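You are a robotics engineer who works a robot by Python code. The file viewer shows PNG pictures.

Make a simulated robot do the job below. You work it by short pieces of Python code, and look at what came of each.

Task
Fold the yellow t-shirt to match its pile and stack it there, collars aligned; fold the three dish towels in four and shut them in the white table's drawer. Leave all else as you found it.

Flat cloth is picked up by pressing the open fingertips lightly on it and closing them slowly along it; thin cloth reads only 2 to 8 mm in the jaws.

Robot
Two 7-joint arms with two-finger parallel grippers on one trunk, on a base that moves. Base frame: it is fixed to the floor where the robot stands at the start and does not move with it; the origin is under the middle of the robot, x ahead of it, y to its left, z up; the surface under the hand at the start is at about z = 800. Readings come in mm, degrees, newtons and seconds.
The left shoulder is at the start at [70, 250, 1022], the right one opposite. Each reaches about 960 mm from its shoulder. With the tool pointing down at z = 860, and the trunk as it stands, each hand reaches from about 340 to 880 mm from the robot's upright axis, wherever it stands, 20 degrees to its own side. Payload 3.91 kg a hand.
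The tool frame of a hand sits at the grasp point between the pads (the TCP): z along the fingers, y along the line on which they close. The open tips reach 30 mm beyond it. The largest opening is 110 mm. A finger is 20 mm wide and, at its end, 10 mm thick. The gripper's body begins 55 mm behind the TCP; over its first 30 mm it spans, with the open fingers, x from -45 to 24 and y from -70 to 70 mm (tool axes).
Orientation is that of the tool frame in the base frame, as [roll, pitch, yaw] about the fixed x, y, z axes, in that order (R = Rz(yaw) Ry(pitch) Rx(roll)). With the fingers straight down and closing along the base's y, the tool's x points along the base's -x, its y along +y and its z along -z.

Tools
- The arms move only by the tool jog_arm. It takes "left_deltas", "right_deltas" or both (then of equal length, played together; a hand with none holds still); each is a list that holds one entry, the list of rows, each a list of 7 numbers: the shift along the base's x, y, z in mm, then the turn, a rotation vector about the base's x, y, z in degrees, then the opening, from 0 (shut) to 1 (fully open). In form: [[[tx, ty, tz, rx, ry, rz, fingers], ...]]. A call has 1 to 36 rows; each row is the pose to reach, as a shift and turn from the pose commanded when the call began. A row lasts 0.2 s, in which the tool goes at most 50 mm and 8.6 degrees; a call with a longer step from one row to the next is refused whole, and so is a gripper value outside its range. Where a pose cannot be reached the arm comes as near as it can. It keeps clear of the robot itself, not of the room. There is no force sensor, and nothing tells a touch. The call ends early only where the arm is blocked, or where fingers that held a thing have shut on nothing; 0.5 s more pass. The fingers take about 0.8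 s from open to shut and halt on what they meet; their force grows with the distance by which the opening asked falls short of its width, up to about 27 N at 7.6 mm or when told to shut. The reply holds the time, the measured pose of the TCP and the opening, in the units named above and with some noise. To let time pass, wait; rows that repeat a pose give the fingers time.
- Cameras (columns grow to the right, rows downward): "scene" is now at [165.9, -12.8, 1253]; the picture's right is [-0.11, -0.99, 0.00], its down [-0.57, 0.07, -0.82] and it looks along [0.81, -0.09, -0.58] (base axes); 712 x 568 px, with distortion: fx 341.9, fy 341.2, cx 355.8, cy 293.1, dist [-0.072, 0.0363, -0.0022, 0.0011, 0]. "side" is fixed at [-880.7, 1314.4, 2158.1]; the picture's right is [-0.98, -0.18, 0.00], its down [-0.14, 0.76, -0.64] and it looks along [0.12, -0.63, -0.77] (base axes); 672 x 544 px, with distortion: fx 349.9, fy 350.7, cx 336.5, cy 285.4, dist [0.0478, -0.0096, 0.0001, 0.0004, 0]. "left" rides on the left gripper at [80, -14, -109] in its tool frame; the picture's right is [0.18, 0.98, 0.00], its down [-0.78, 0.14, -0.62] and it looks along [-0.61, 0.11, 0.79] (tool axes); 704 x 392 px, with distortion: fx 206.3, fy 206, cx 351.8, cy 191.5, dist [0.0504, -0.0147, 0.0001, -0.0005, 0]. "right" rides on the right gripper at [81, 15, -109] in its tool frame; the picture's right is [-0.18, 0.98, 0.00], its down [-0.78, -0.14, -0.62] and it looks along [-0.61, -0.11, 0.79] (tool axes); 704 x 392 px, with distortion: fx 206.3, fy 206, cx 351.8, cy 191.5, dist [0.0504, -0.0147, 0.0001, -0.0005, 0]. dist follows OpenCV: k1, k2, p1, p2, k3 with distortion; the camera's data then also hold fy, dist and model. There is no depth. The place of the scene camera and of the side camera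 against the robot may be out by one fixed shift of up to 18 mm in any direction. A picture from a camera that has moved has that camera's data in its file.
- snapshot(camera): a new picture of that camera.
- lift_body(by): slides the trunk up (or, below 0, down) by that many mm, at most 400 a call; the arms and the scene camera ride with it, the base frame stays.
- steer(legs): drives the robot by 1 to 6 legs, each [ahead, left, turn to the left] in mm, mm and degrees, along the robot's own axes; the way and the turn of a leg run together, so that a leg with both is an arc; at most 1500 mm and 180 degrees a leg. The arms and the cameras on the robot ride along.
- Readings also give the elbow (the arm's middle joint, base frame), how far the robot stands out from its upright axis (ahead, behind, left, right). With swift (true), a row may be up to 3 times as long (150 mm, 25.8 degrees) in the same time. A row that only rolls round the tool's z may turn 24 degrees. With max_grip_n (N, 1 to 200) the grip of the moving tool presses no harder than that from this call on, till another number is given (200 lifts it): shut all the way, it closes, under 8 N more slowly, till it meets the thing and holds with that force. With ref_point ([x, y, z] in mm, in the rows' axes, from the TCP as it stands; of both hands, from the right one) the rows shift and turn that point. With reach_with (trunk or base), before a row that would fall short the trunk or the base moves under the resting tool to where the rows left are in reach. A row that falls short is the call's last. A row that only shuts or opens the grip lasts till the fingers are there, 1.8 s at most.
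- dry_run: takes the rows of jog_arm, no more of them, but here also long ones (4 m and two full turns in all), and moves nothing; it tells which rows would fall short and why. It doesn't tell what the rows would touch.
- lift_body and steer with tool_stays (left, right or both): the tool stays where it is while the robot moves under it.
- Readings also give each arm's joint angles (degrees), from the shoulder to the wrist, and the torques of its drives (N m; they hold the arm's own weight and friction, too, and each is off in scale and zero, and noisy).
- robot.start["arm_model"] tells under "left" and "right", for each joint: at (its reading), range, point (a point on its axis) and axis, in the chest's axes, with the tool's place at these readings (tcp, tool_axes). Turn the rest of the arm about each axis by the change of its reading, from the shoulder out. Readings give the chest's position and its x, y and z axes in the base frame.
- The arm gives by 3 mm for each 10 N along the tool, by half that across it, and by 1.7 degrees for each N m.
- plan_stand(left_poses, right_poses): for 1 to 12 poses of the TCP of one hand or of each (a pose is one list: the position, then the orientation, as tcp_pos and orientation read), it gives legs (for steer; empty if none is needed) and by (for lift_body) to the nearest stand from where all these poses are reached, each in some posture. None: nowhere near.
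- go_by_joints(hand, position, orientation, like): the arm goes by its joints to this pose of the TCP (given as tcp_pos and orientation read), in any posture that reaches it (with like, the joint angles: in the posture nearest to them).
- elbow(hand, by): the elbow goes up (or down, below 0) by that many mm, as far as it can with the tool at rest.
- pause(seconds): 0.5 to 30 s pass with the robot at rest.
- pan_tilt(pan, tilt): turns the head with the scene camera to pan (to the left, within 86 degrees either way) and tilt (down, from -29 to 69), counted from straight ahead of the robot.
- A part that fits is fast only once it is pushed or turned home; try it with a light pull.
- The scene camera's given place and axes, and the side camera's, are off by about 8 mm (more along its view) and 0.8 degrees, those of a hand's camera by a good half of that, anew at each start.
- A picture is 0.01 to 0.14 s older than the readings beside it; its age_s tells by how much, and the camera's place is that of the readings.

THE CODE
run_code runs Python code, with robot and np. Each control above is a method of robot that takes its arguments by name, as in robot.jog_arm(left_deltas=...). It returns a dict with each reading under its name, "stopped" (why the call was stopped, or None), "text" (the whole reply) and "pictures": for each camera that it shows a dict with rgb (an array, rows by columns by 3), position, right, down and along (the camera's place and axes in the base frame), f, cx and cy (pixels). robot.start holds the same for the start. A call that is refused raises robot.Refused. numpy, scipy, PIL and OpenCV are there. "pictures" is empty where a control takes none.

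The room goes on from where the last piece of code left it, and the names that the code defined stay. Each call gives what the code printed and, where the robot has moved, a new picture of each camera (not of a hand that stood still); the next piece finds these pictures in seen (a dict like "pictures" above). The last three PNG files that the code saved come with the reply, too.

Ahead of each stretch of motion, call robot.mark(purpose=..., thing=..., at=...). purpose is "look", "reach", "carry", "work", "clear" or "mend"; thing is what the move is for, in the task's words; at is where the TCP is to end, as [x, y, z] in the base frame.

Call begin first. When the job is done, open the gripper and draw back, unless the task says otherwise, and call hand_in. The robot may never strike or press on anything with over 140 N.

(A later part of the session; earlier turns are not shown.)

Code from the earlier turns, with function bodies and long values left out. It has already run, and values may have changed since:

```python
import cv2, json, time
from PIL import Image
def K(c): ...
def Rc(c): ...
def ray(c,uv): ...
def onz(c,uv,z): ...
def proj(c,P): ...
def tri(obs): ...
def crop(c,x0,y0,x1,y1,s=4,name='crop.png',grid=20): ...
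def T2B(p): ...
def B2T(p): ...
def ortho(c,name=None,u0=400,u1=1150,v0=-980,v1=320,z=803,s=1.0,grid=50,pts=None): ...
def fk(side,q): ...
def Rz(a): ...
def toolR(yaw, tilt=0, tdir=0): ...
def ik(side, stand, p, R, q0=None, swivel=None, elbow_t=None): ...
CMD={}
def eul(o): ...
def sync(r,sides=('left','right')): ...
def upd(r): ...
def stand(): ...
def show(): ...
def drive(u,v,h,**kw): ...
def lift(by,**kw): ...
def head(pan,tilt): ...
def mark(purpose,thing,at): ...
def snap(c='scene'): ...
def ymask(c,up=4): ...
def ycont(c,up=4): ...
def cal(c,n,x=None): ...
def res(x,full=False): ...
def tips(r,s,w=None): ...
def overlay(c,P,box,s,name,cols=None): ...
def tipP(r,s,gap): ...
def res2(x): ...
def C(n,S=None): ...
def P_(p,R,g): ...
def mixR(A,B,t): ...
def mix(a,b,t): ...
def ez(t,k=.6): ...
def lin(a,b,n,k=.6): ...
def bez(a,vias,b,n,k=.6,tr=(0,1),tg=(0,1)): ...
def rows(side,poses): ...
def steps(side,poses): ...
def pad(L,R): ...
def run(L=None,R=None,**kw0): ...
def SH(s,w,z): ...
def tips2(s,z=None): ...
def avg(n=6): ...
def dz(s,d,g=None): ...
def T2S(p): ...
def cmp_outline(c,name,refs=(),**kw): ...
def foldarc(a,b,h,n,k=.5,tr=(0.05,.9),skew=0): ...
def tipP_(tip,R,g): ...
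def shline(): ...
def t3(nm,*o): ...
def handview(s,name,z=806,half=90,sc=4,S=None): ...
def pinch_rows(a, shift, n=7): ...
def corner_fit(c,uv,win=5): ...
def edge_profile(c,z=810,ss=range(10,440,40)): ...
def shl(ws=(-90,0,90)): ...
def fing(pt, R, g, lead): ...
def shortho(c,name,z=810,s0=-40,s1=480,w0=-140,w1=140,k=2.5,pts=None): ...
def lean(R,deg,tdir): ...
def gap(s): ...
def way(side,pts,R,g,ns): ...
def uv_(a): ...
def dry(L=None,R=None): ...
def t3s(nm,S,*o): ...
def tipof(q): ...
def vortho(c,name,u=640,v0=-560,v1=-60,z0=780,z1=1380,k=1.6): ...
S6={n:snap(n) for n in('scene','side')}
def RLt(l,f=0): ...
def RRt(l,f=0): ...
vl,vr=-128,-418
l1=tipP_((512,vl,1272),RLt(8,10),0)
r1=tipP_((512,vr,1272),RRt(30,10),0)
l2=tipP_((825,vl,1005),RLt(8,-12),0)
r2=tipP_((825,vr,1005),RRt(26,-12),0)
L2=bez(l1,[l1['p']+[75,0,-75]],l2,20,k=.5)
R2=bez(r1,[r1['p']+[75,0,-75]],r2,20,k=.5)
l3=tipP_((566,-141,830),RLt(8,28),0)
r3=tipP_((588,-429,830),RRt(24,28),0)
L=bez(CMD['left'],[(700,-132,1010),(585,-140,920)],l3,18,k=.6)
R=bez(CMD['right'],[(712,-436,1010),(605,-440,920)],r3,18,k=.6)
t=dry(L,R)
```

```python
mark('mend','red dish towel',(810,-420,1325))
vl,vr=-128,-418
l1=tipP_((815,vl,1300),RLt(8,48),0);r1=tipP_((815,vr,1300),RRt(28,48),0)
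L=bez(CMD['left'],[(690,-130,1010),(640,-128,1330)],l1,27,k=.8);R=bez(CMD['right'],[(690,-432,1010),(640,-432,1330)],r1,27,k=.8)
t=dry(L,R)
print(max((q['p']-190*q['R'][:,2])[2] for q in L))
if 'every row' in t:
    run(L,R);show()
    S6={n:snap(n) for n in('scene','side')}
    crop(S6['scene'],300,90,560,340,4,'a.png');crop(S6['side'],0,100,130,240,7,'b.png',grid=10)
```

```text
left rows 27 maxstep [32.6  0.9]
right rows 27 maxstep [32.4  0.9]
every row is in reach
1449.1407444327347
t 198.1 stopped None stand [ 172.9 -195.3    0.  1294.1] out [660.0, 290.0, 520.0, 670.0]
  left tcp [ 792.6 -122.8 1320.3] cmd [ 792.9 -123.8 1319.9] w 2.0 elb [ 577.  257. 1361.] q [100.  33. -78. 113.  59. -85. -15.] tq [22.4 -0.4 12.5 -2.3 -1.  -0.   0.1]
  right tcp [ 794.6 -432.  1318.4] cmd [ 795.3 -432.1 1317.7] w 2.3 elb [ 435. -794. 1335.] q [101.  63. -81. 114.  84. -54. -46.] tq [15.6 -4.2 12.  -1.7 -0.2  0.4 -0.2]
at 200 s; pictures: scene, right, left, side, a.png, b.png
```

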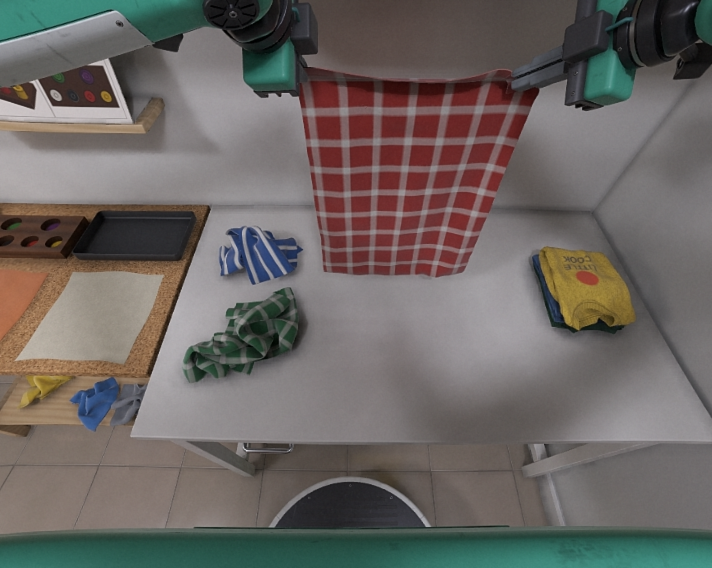

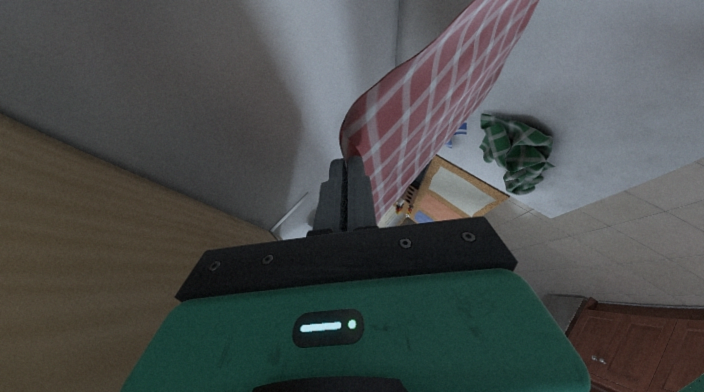

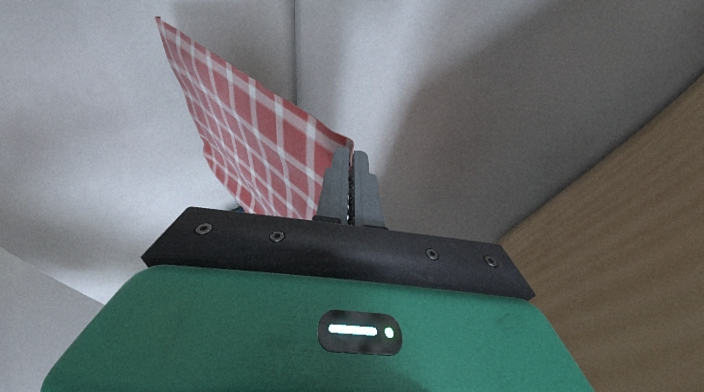

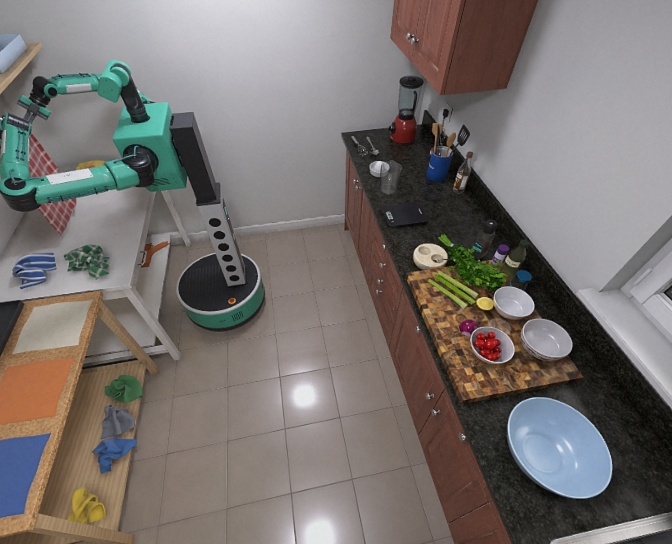

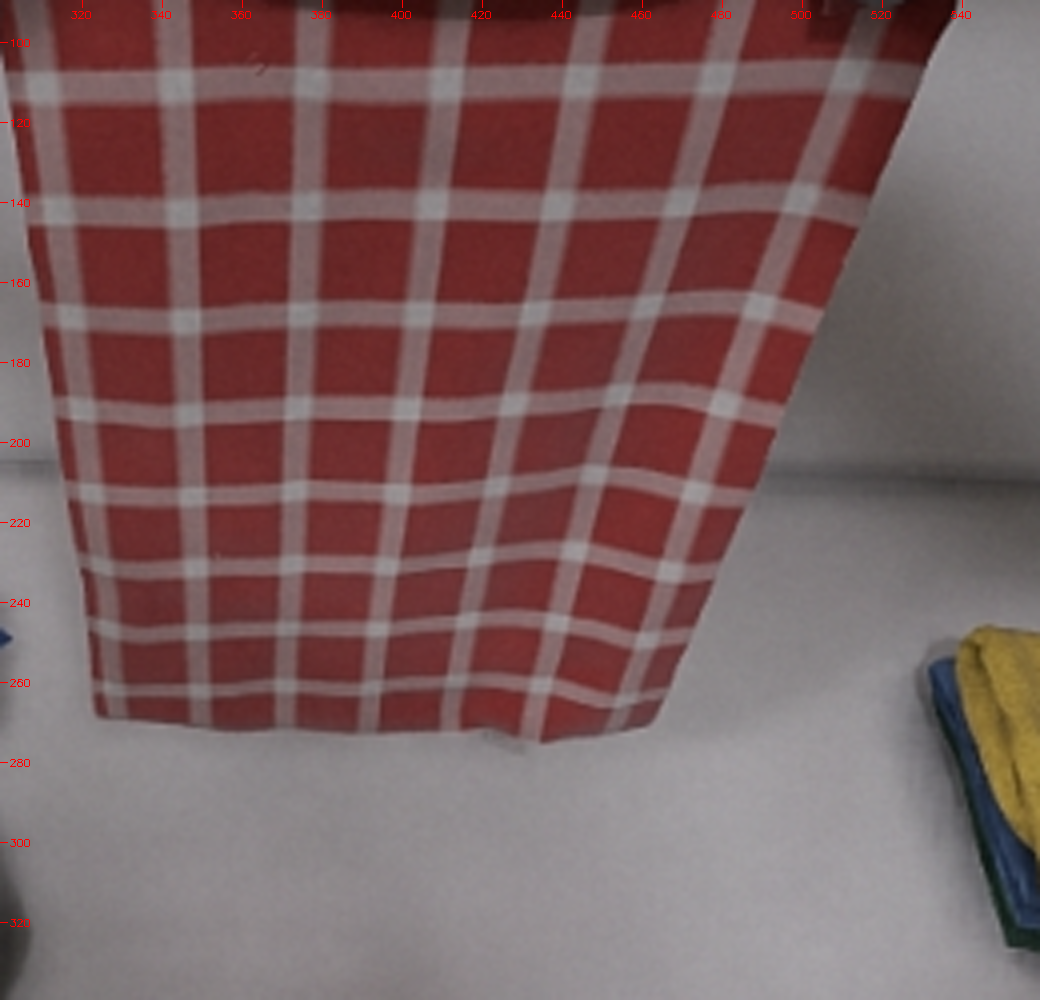

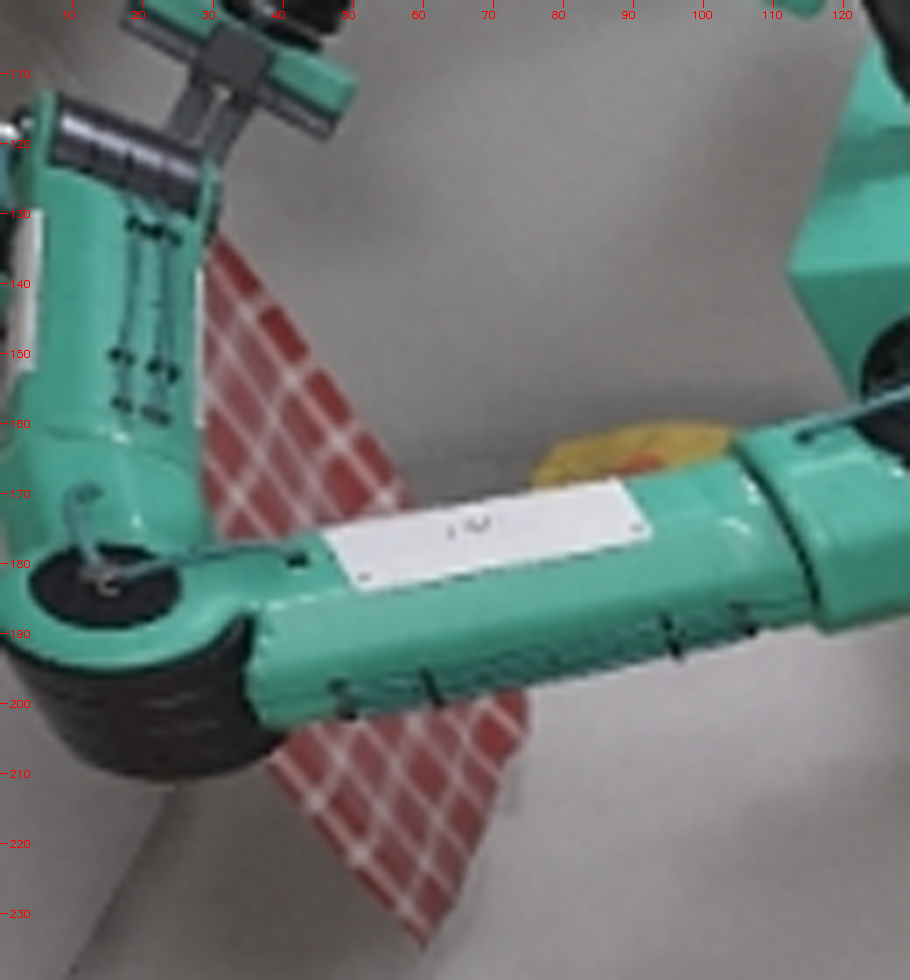

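```python
for i in range(2):
    S6={n:snap(n) for n in('scene','left')}
    crop(S6['left'],120,0,260,200,5,'ab'[i]+'.png',grid=10)
    time.sleep(.7)
crop(S6['scene'],310,230,490,300,6,'c.png',grid=10)
```

```text
at 200 s; pictures: a.png, b.png, c.png
```

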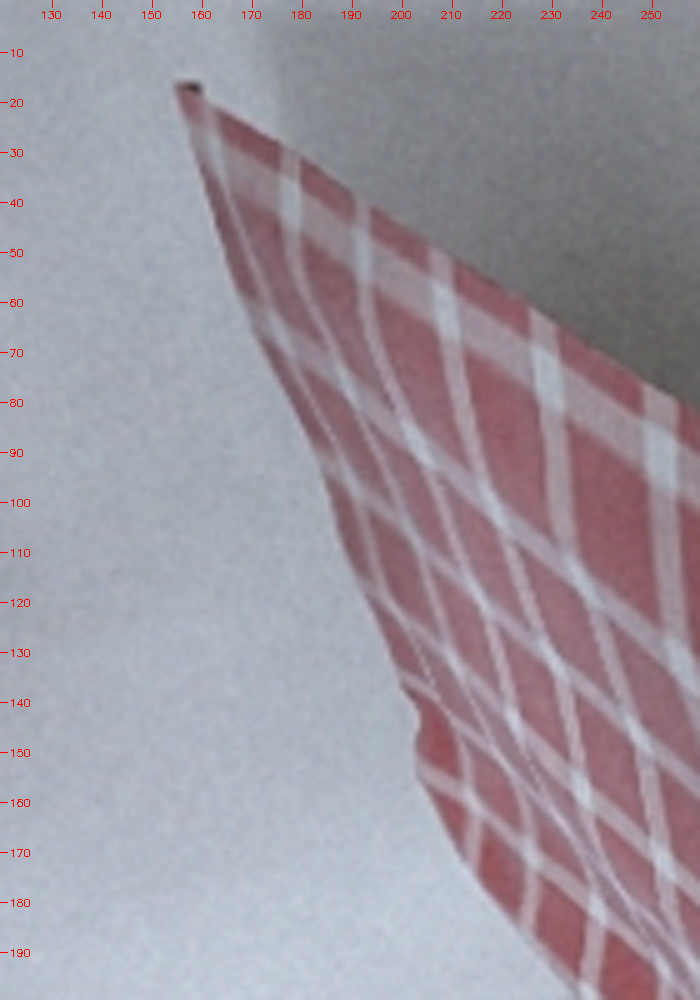

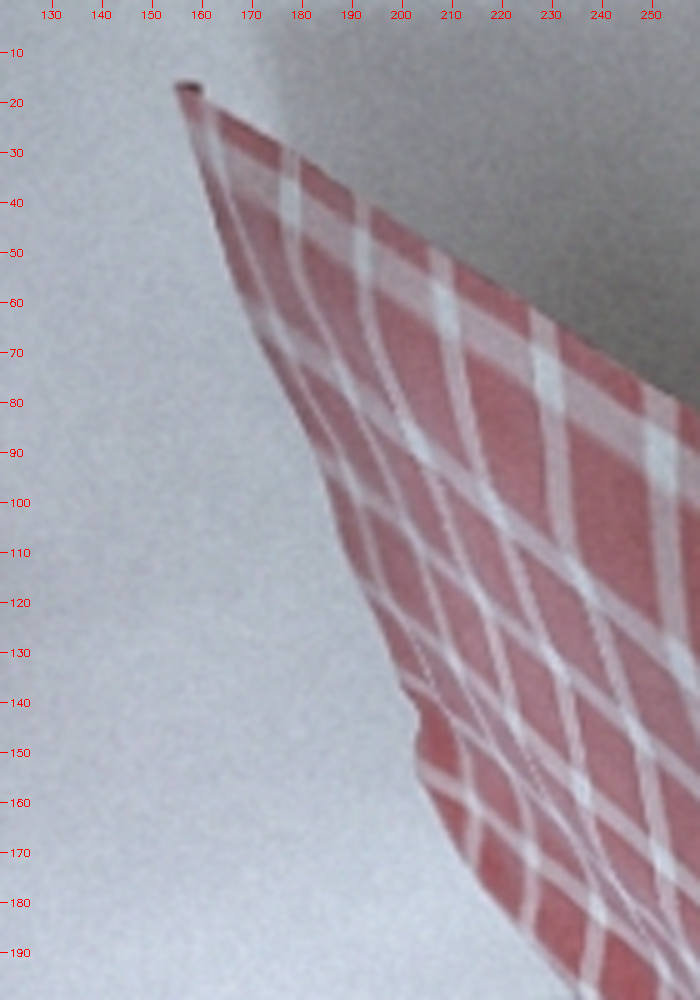

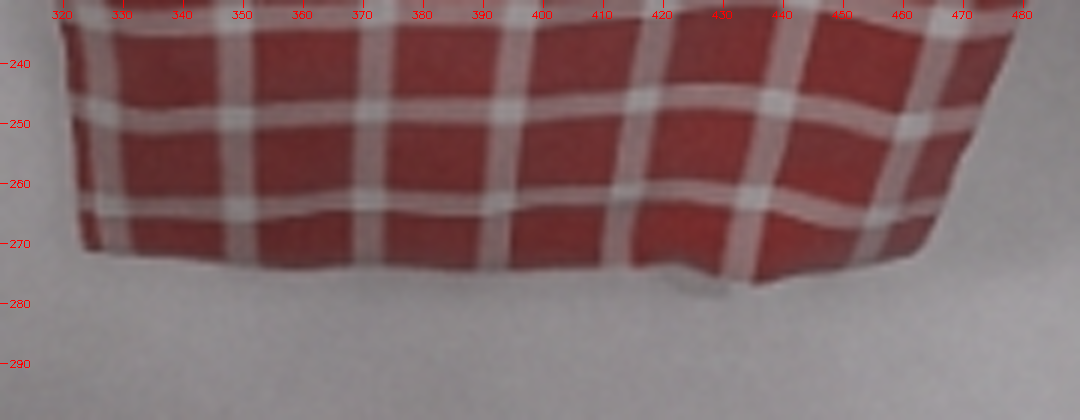

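```python
show()
```

```text
t 198.1 stopped None stand [ 172.9 -195.3    0.  1294.1] out [660.0, 290.0, 520.0, 670.0]
  left tcp [ 792.6 -122.8 1320.3] cmd [ 792.9 -123.8 1319.9] w 2.0 elb [ 577.  257. 1361.] q [100.  33. -78. 113.  59. -85. -15.] tq [22.4 -0.4 12.5 -2.3 -1.  -0.   0.1]
  right tcp [ 794.6 -432.  1318.4] cmd [ 795.3 -432.1 1317.7] w 2.3 elb [ 435. -794. 1335.] q [101.  63. -81. 114.  84. -54. -46.] tq [15.6 -4.2 12.  -1.7 -0.2  0.4 -0.2]
at 200 s; pictures: none, as the robot has not moved
```

```python
S7={n:snap(n) for n in('scene','left','right','side')}
Image.fromarray(cv2.resize(S7['scene']['rgb'],None,fx=1.6,fy=1.6,interpolation=cv2.INTER_CUBIC)).save('a.png')
Image.fromarray(np.vstack([cv2.resize(S7[n]['rgb'],None,fx=1.4,fy=1.4,interpolation=cv2.INTER_CUBIC) for n in('left','right')])).save('b.png')
Image.fromarray(cv2.resize(S7['side']['rgb'],None,fx=1.6,fy=1.6,interpolation=cv2.INTER_CUBIC)).save('c.png')
```

```text
at 200 s; pictures: a.png, b.png, c.png
```

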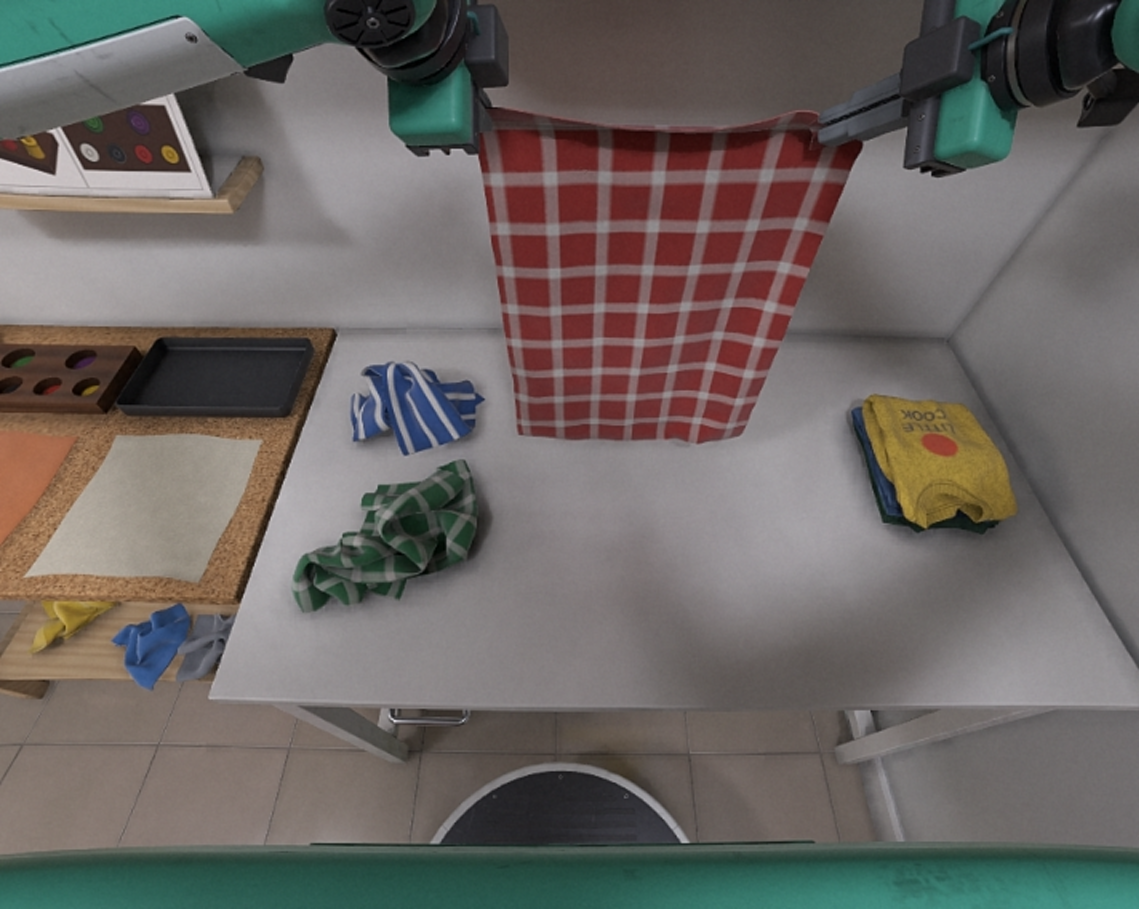

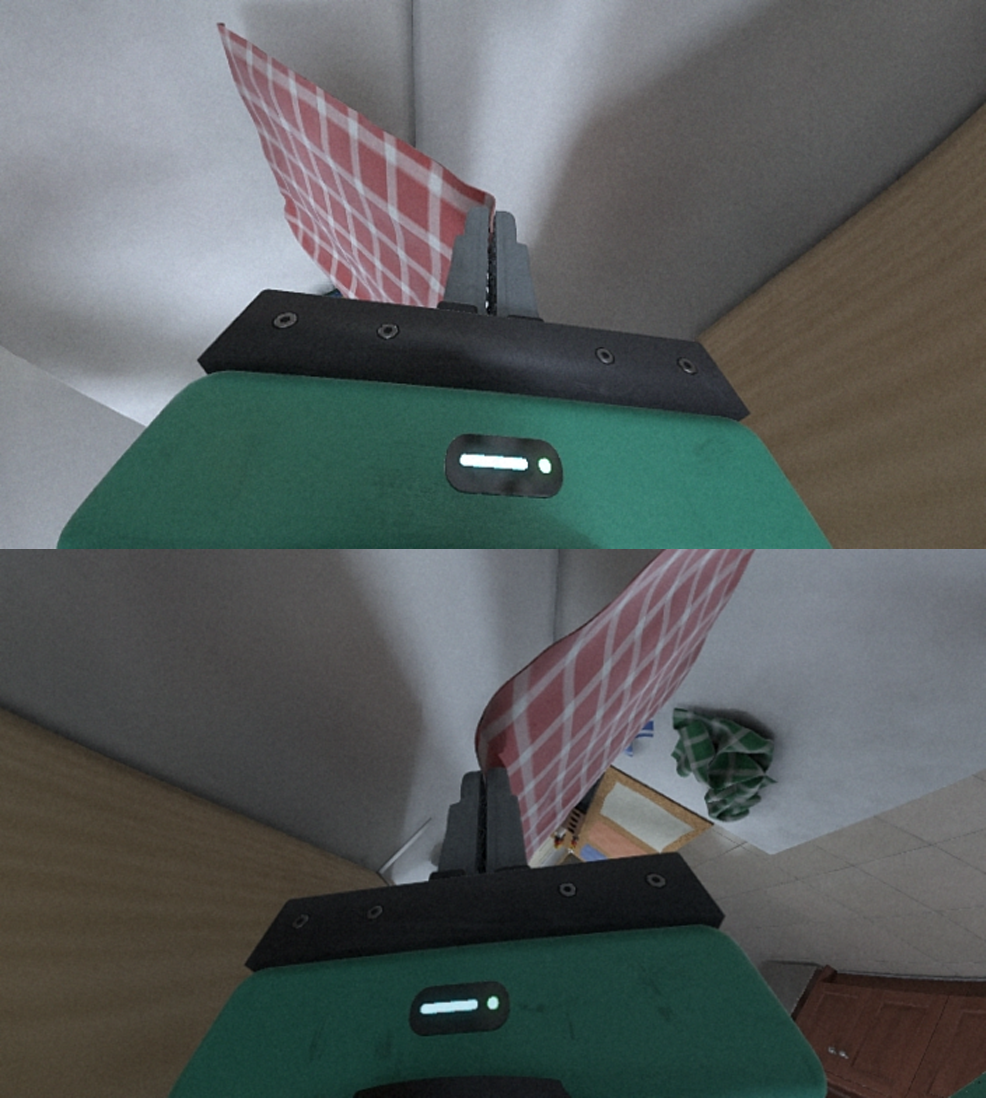

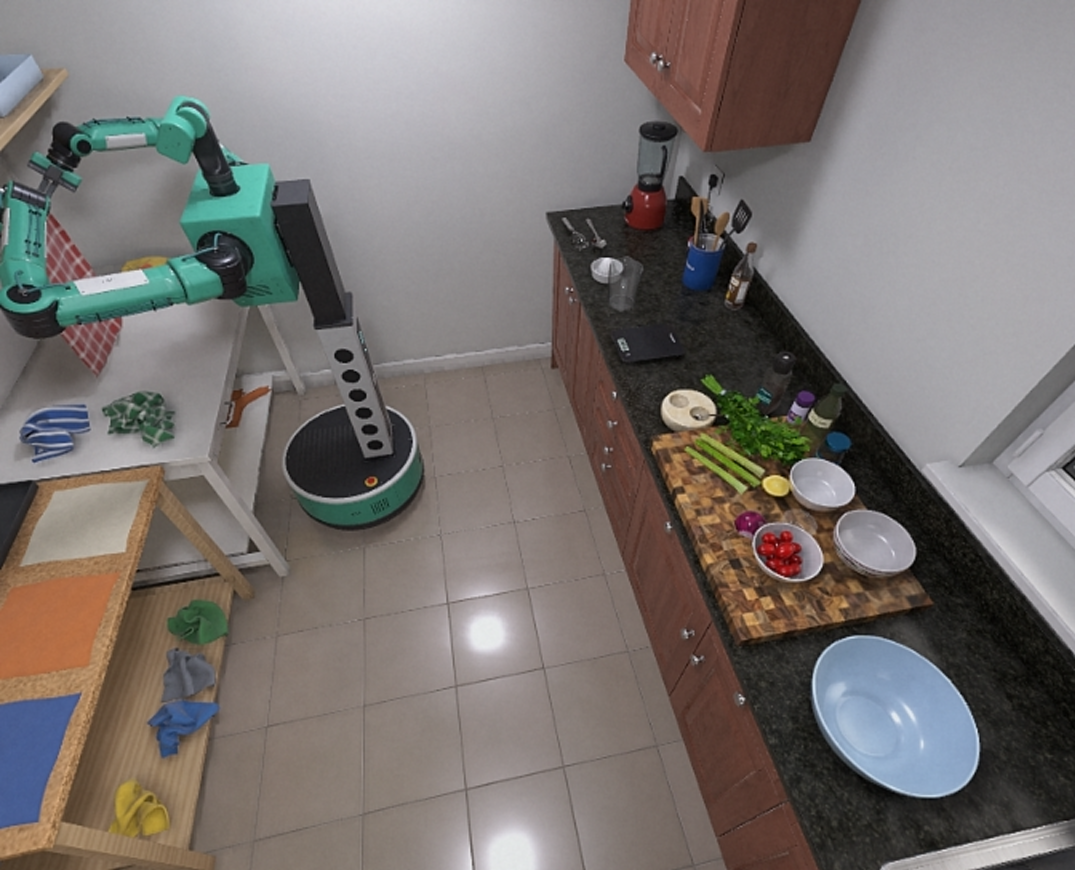

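```python
crop(S7['scene'],300,220,490,300,6,'a.png',10)
crop(S7['left'],130,0,380,230,4,'b.png',20)
crop(S7['side'],0,110,130,250,7,'c.png',10)
```

```text
at 200 s; pictures: a.png, b.png, c.png
```

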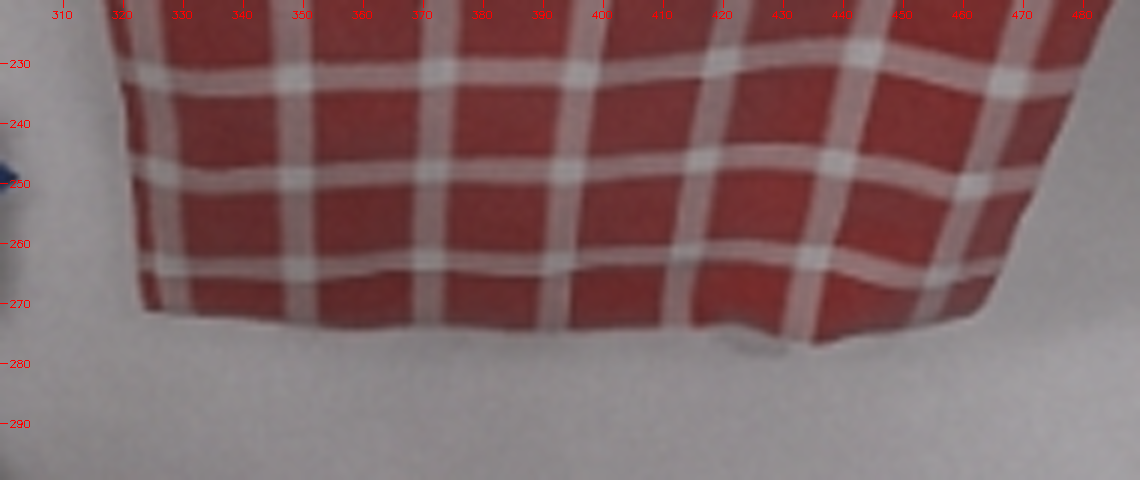

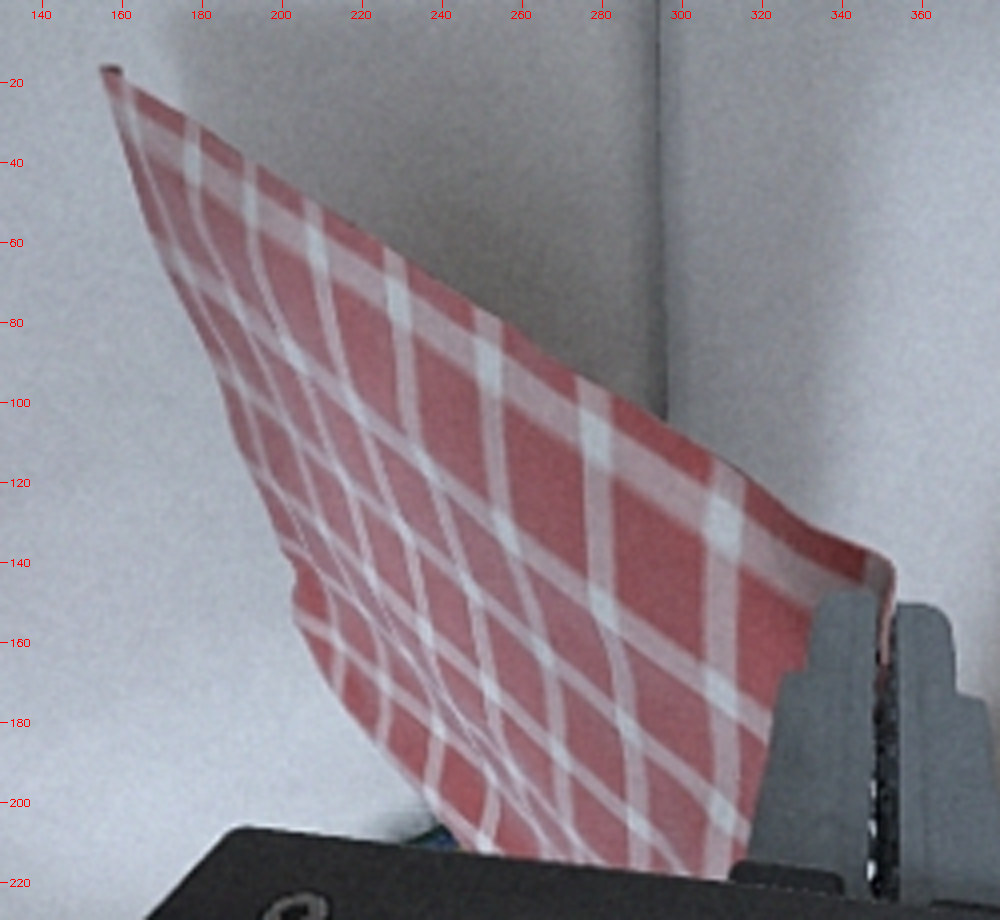

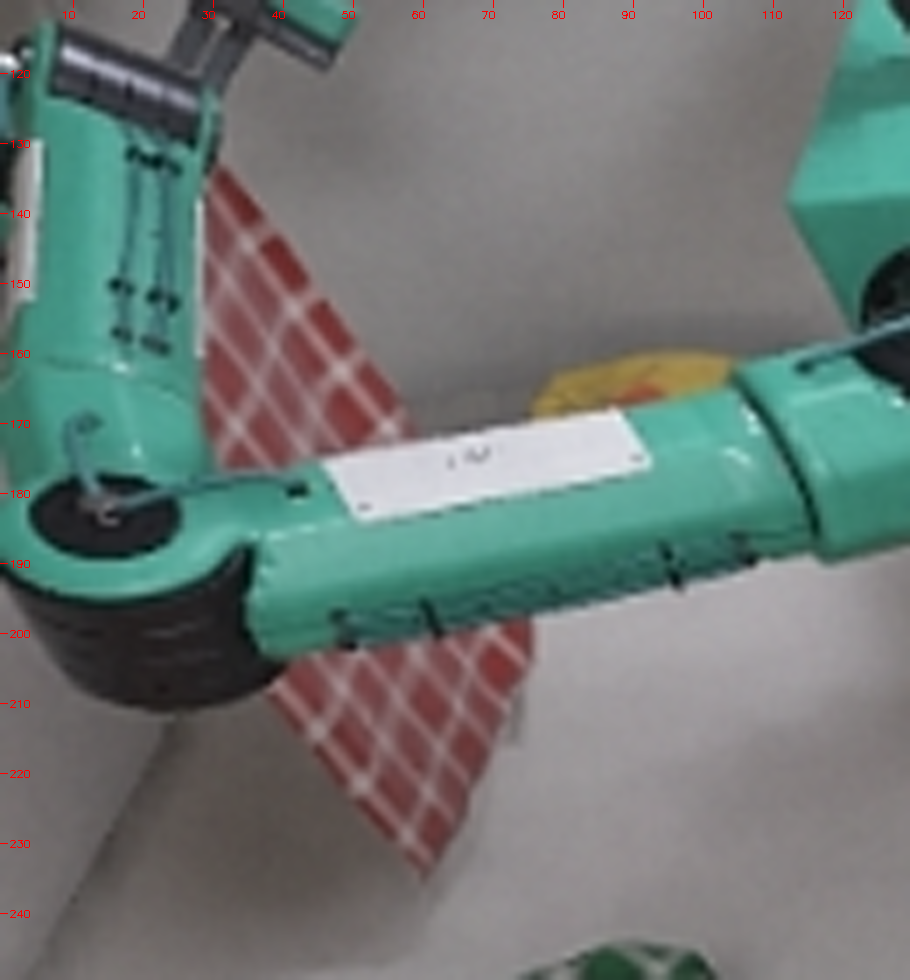

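```python
t3s('BL',S7,('scene',(323.5,271)),('left',(155.5,16)),('side',(60.5,235.5)))
t3s('BL',S7,('scene',(323.5,271)),('left',(155.5,16)))
t3s('BL',S7,('scene',(323.5,271)),('side',(60.5,235.5)))
t3s('s1',S7,('scene',(323,263.5)),('left',(162,19)))
t3s('s2',S7,('scene',(321.3,247.5)),('left',(178,29)))
t3s('s3',S7,('scene',(319.5,231.5)),('left',(192,38)))
print(B2T(onz(C('scene',S7),(425,276.5),803)) if True else 0)
crop(S7['right'],330,0,560,240,4,'b.png',20)
crop(S7['scene'],280,50,560,200,4,'a.png',20)
```

```text
BL [ 825.7 -130.9  866.9] [2.  5.7 0.4]
BL [ 821.3 -131.1  875.6] [2.1 5.1]
BL [ 824.4 -126.3  867.9] [0.1 0.1]
s1 [ 823.2 -130.3  899.6] [1.6 3.9]
s2 [ 825.5 -129.6  950.7] [1.6 3.8]
s3 [ 825.5 -128.2  998.2] [1.2 2.7]
[[ 858.7 -382.9  803. ]]
at 200 s; pictures: b.png, a.png
```

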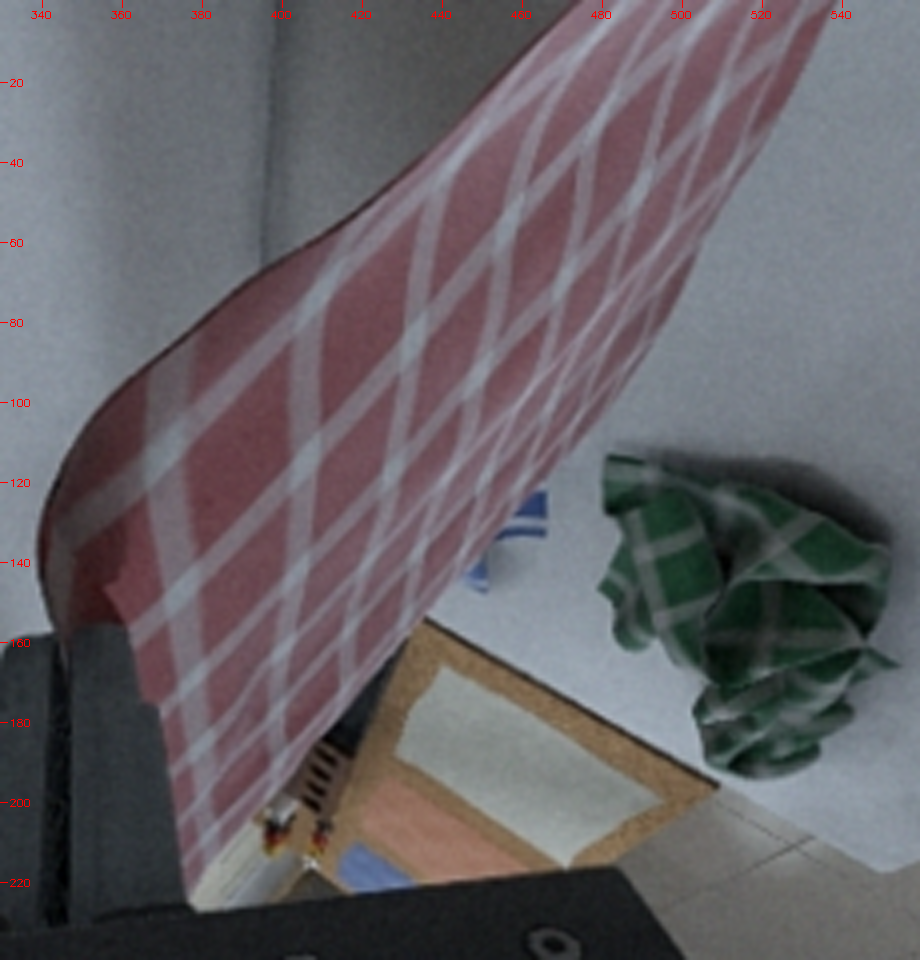

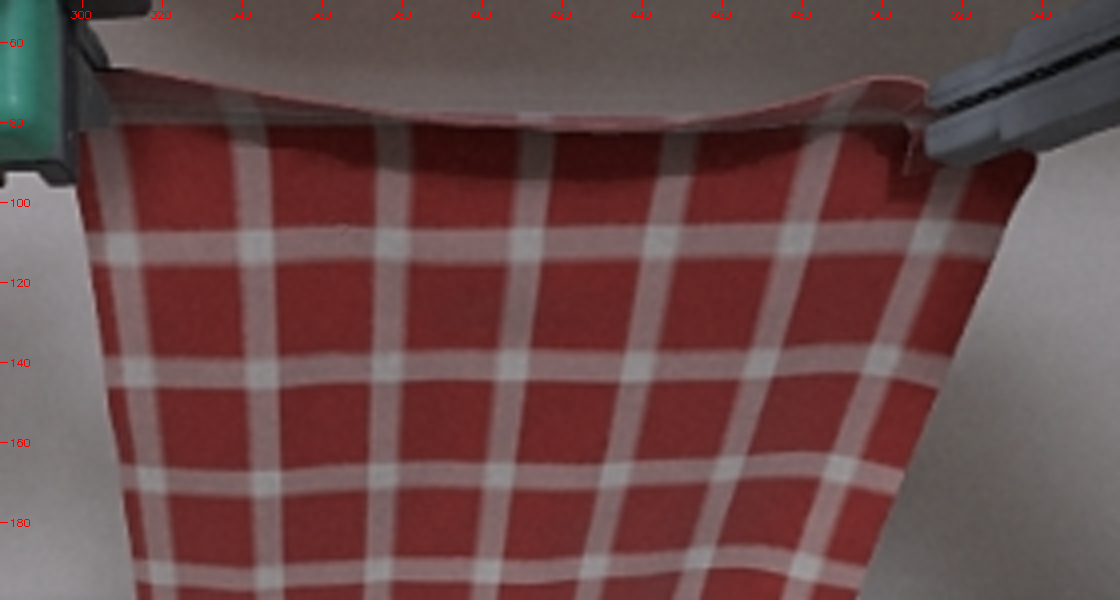

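```python
path=[(812,1297),(804,1289),(792,1276),(778,1261),(763,1245),(746,1227),(727,1206),(706,1183),(683,1158),(658,1132),(633,1106),(609,1080),(587,1056),(568,1035),(553,1018),(543,1006),(540,1002)]
n=len(path)
L=[];Rr=[]
for i,(u,z) in enumerate(path):
    f=48*(1-ez((i+1)/n,.4))
    L.append(tipP_((u,-128,z),RLt(8,f),0));Rr.append(tipP_((u,-418,z),RRt(28,f),0))
t=dry(L,Rr);print(t)
if 'every row' in t:
    mark('work','red dish towel: lay its lower half on the table',L[-1]['p'])
    run(L,Rr);show()
```

```text
left rows 17 maxstep [34.6  3.4]
right rows 17 maxstep [34.7  3.4]
every row is in reach
every row is in reach
t 204.0 stopped None stand [ 172.9 -195.3    0.  1296. ] out [470.0, 290.0, 540.0, 710.0]
  left tcp [ 540.3 -123.6 1031.4] cmd [ 540.  -123.8 1031.7] w 2.0 elb [ 561.  274. 1208.] q [ 75.  36. -89. 134.  74. -85.   7.] tq [17.9  0.1 10.4  2.  -0.2 -0.1  0.1]
  right tcp [ 539.8 -432.7 1029.4] cmd [ 540.  -432.1 1028.5] w 2.3 elb [ 349. -831. 1273.] q [ 79.  77. -98. 137.  90. -55. -34.] tq [10.1  2.7  8.8  3.6  0.5 -0.1 -0.2]
at 204 s; pictures: scene, right, left, side
```

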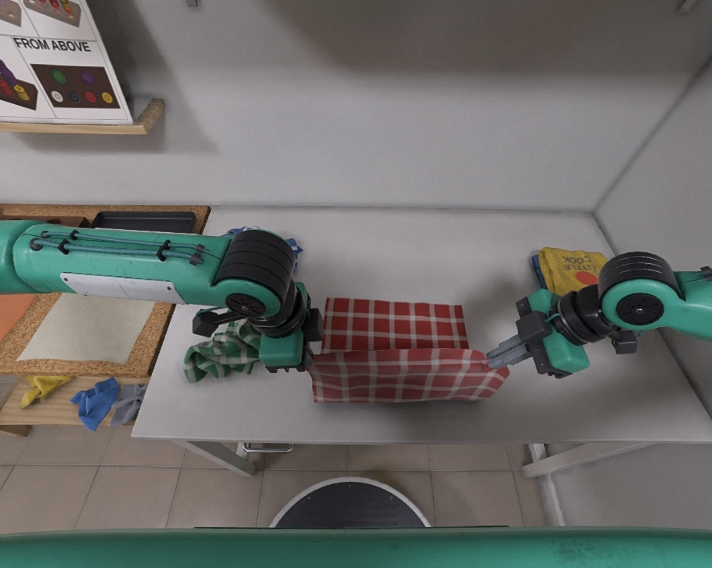

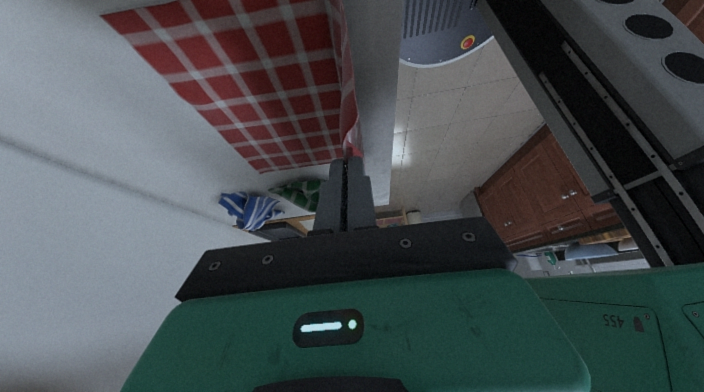

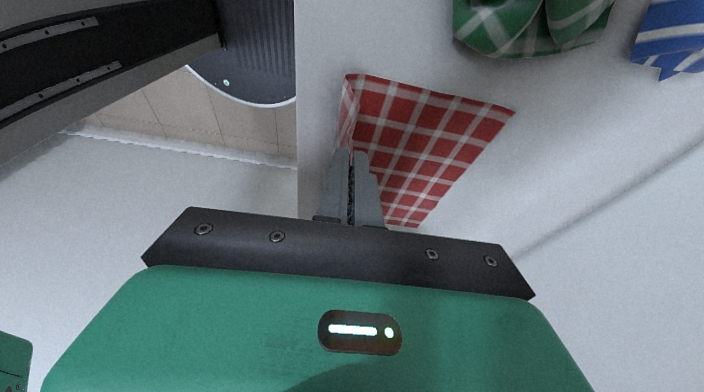

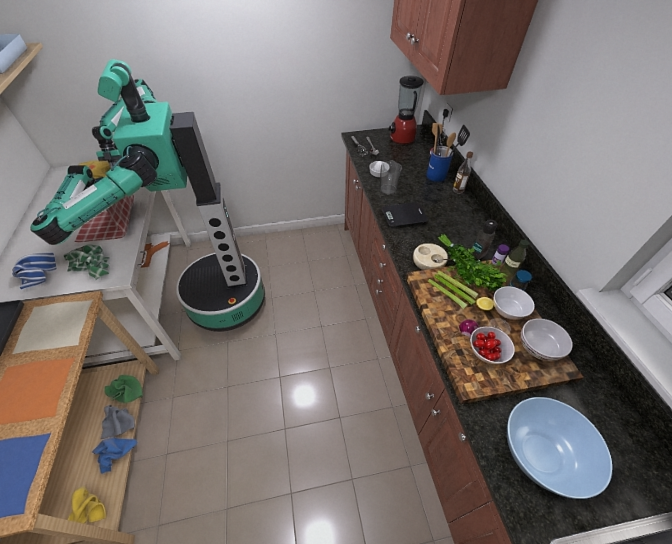

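```python
ortho(C('scene'),'a.png',u0=480,u1=880,v0=-520,v1=-60,z=804,s=2.2,grid=20)
ortho(C('left'),'b.png',u0=480,u1=880,v0=-520,v1=-60,z=804,s=2.2,grid=20)
ortho(C('right'),'c.png',u0=480,u1=880,v0=-520,v1=-60,z=804,s=2.2,grid=20)
```

```text
at 204 s; pictures: a.png, b.png, c.png
```

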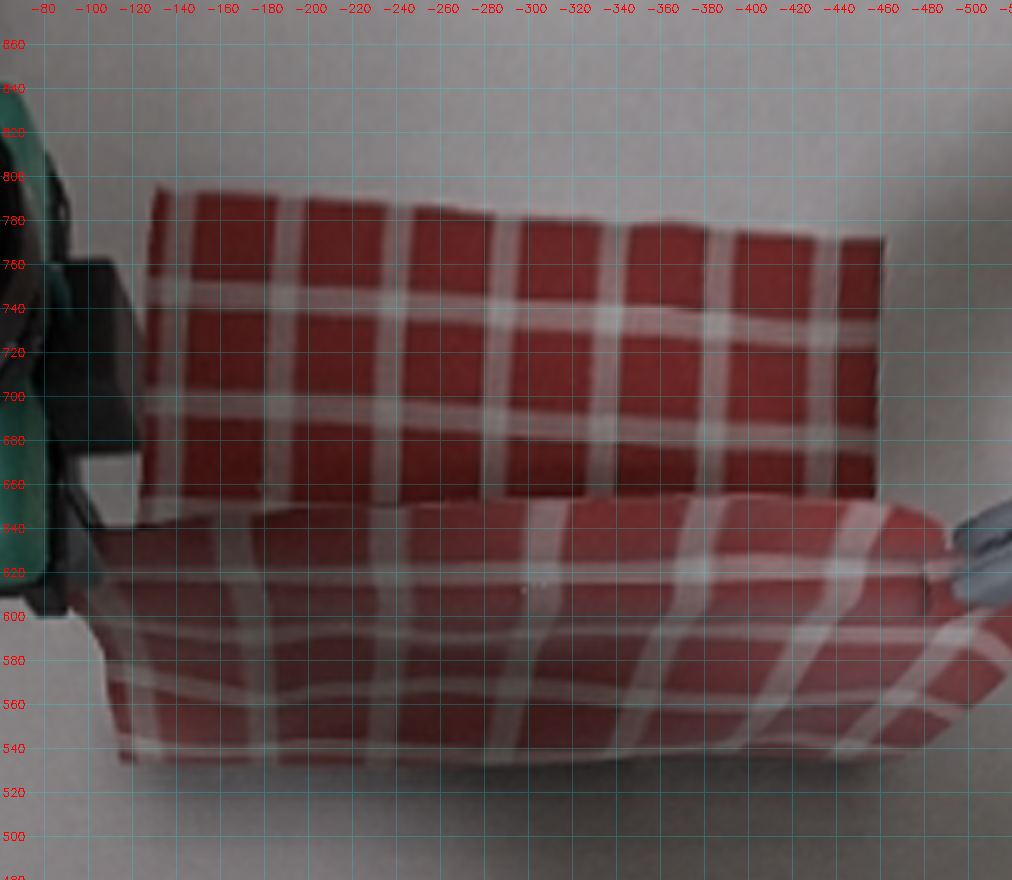

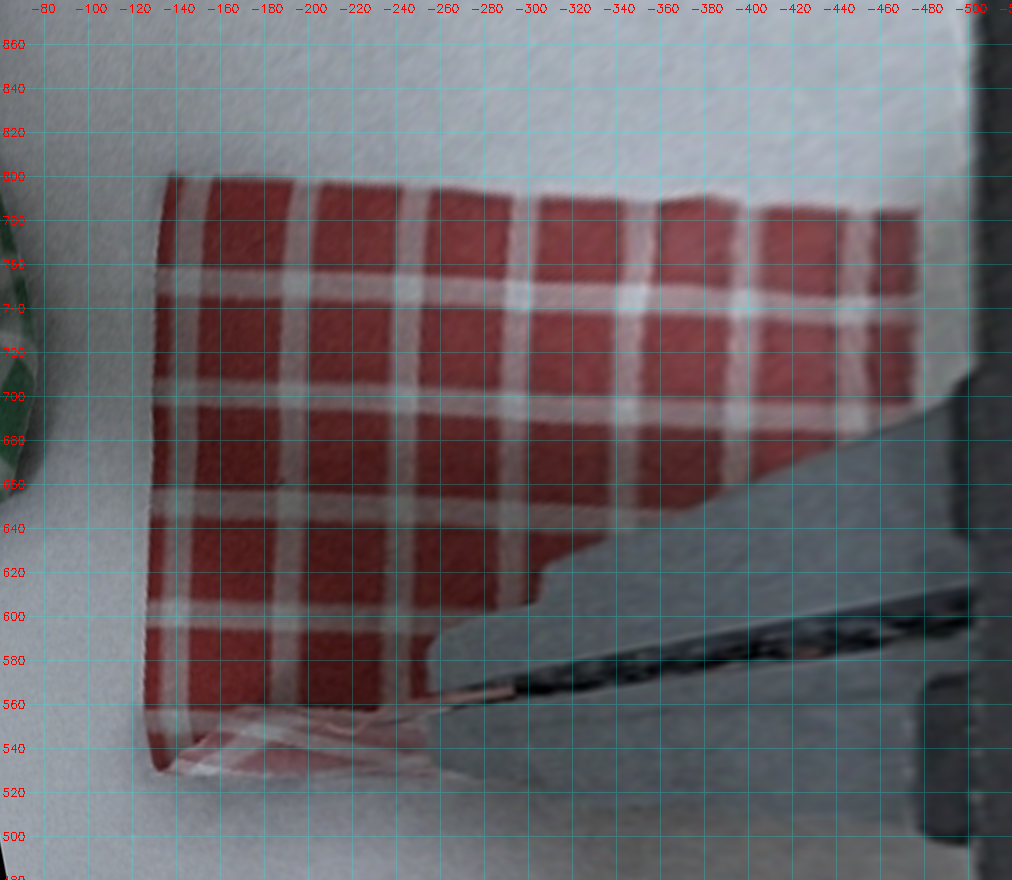

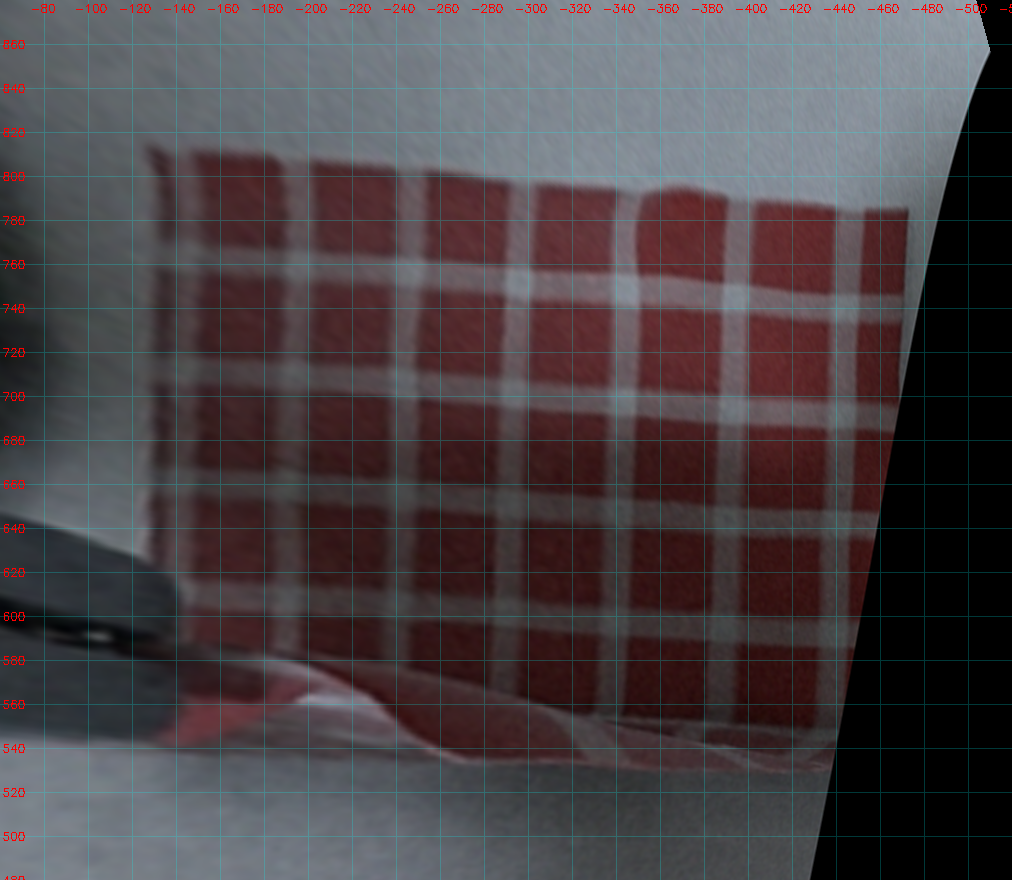

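```python
crop(seen['right'],290,90,410,220,7,'a.png',20)
crop(seen['left'],290,90,410,220,7,'b.png',20)
crop(seen['scene'],440,325,540,410,8,'c.png',20)
```

```text
at 204 s; pictures: a.png, b.png, c.png
```

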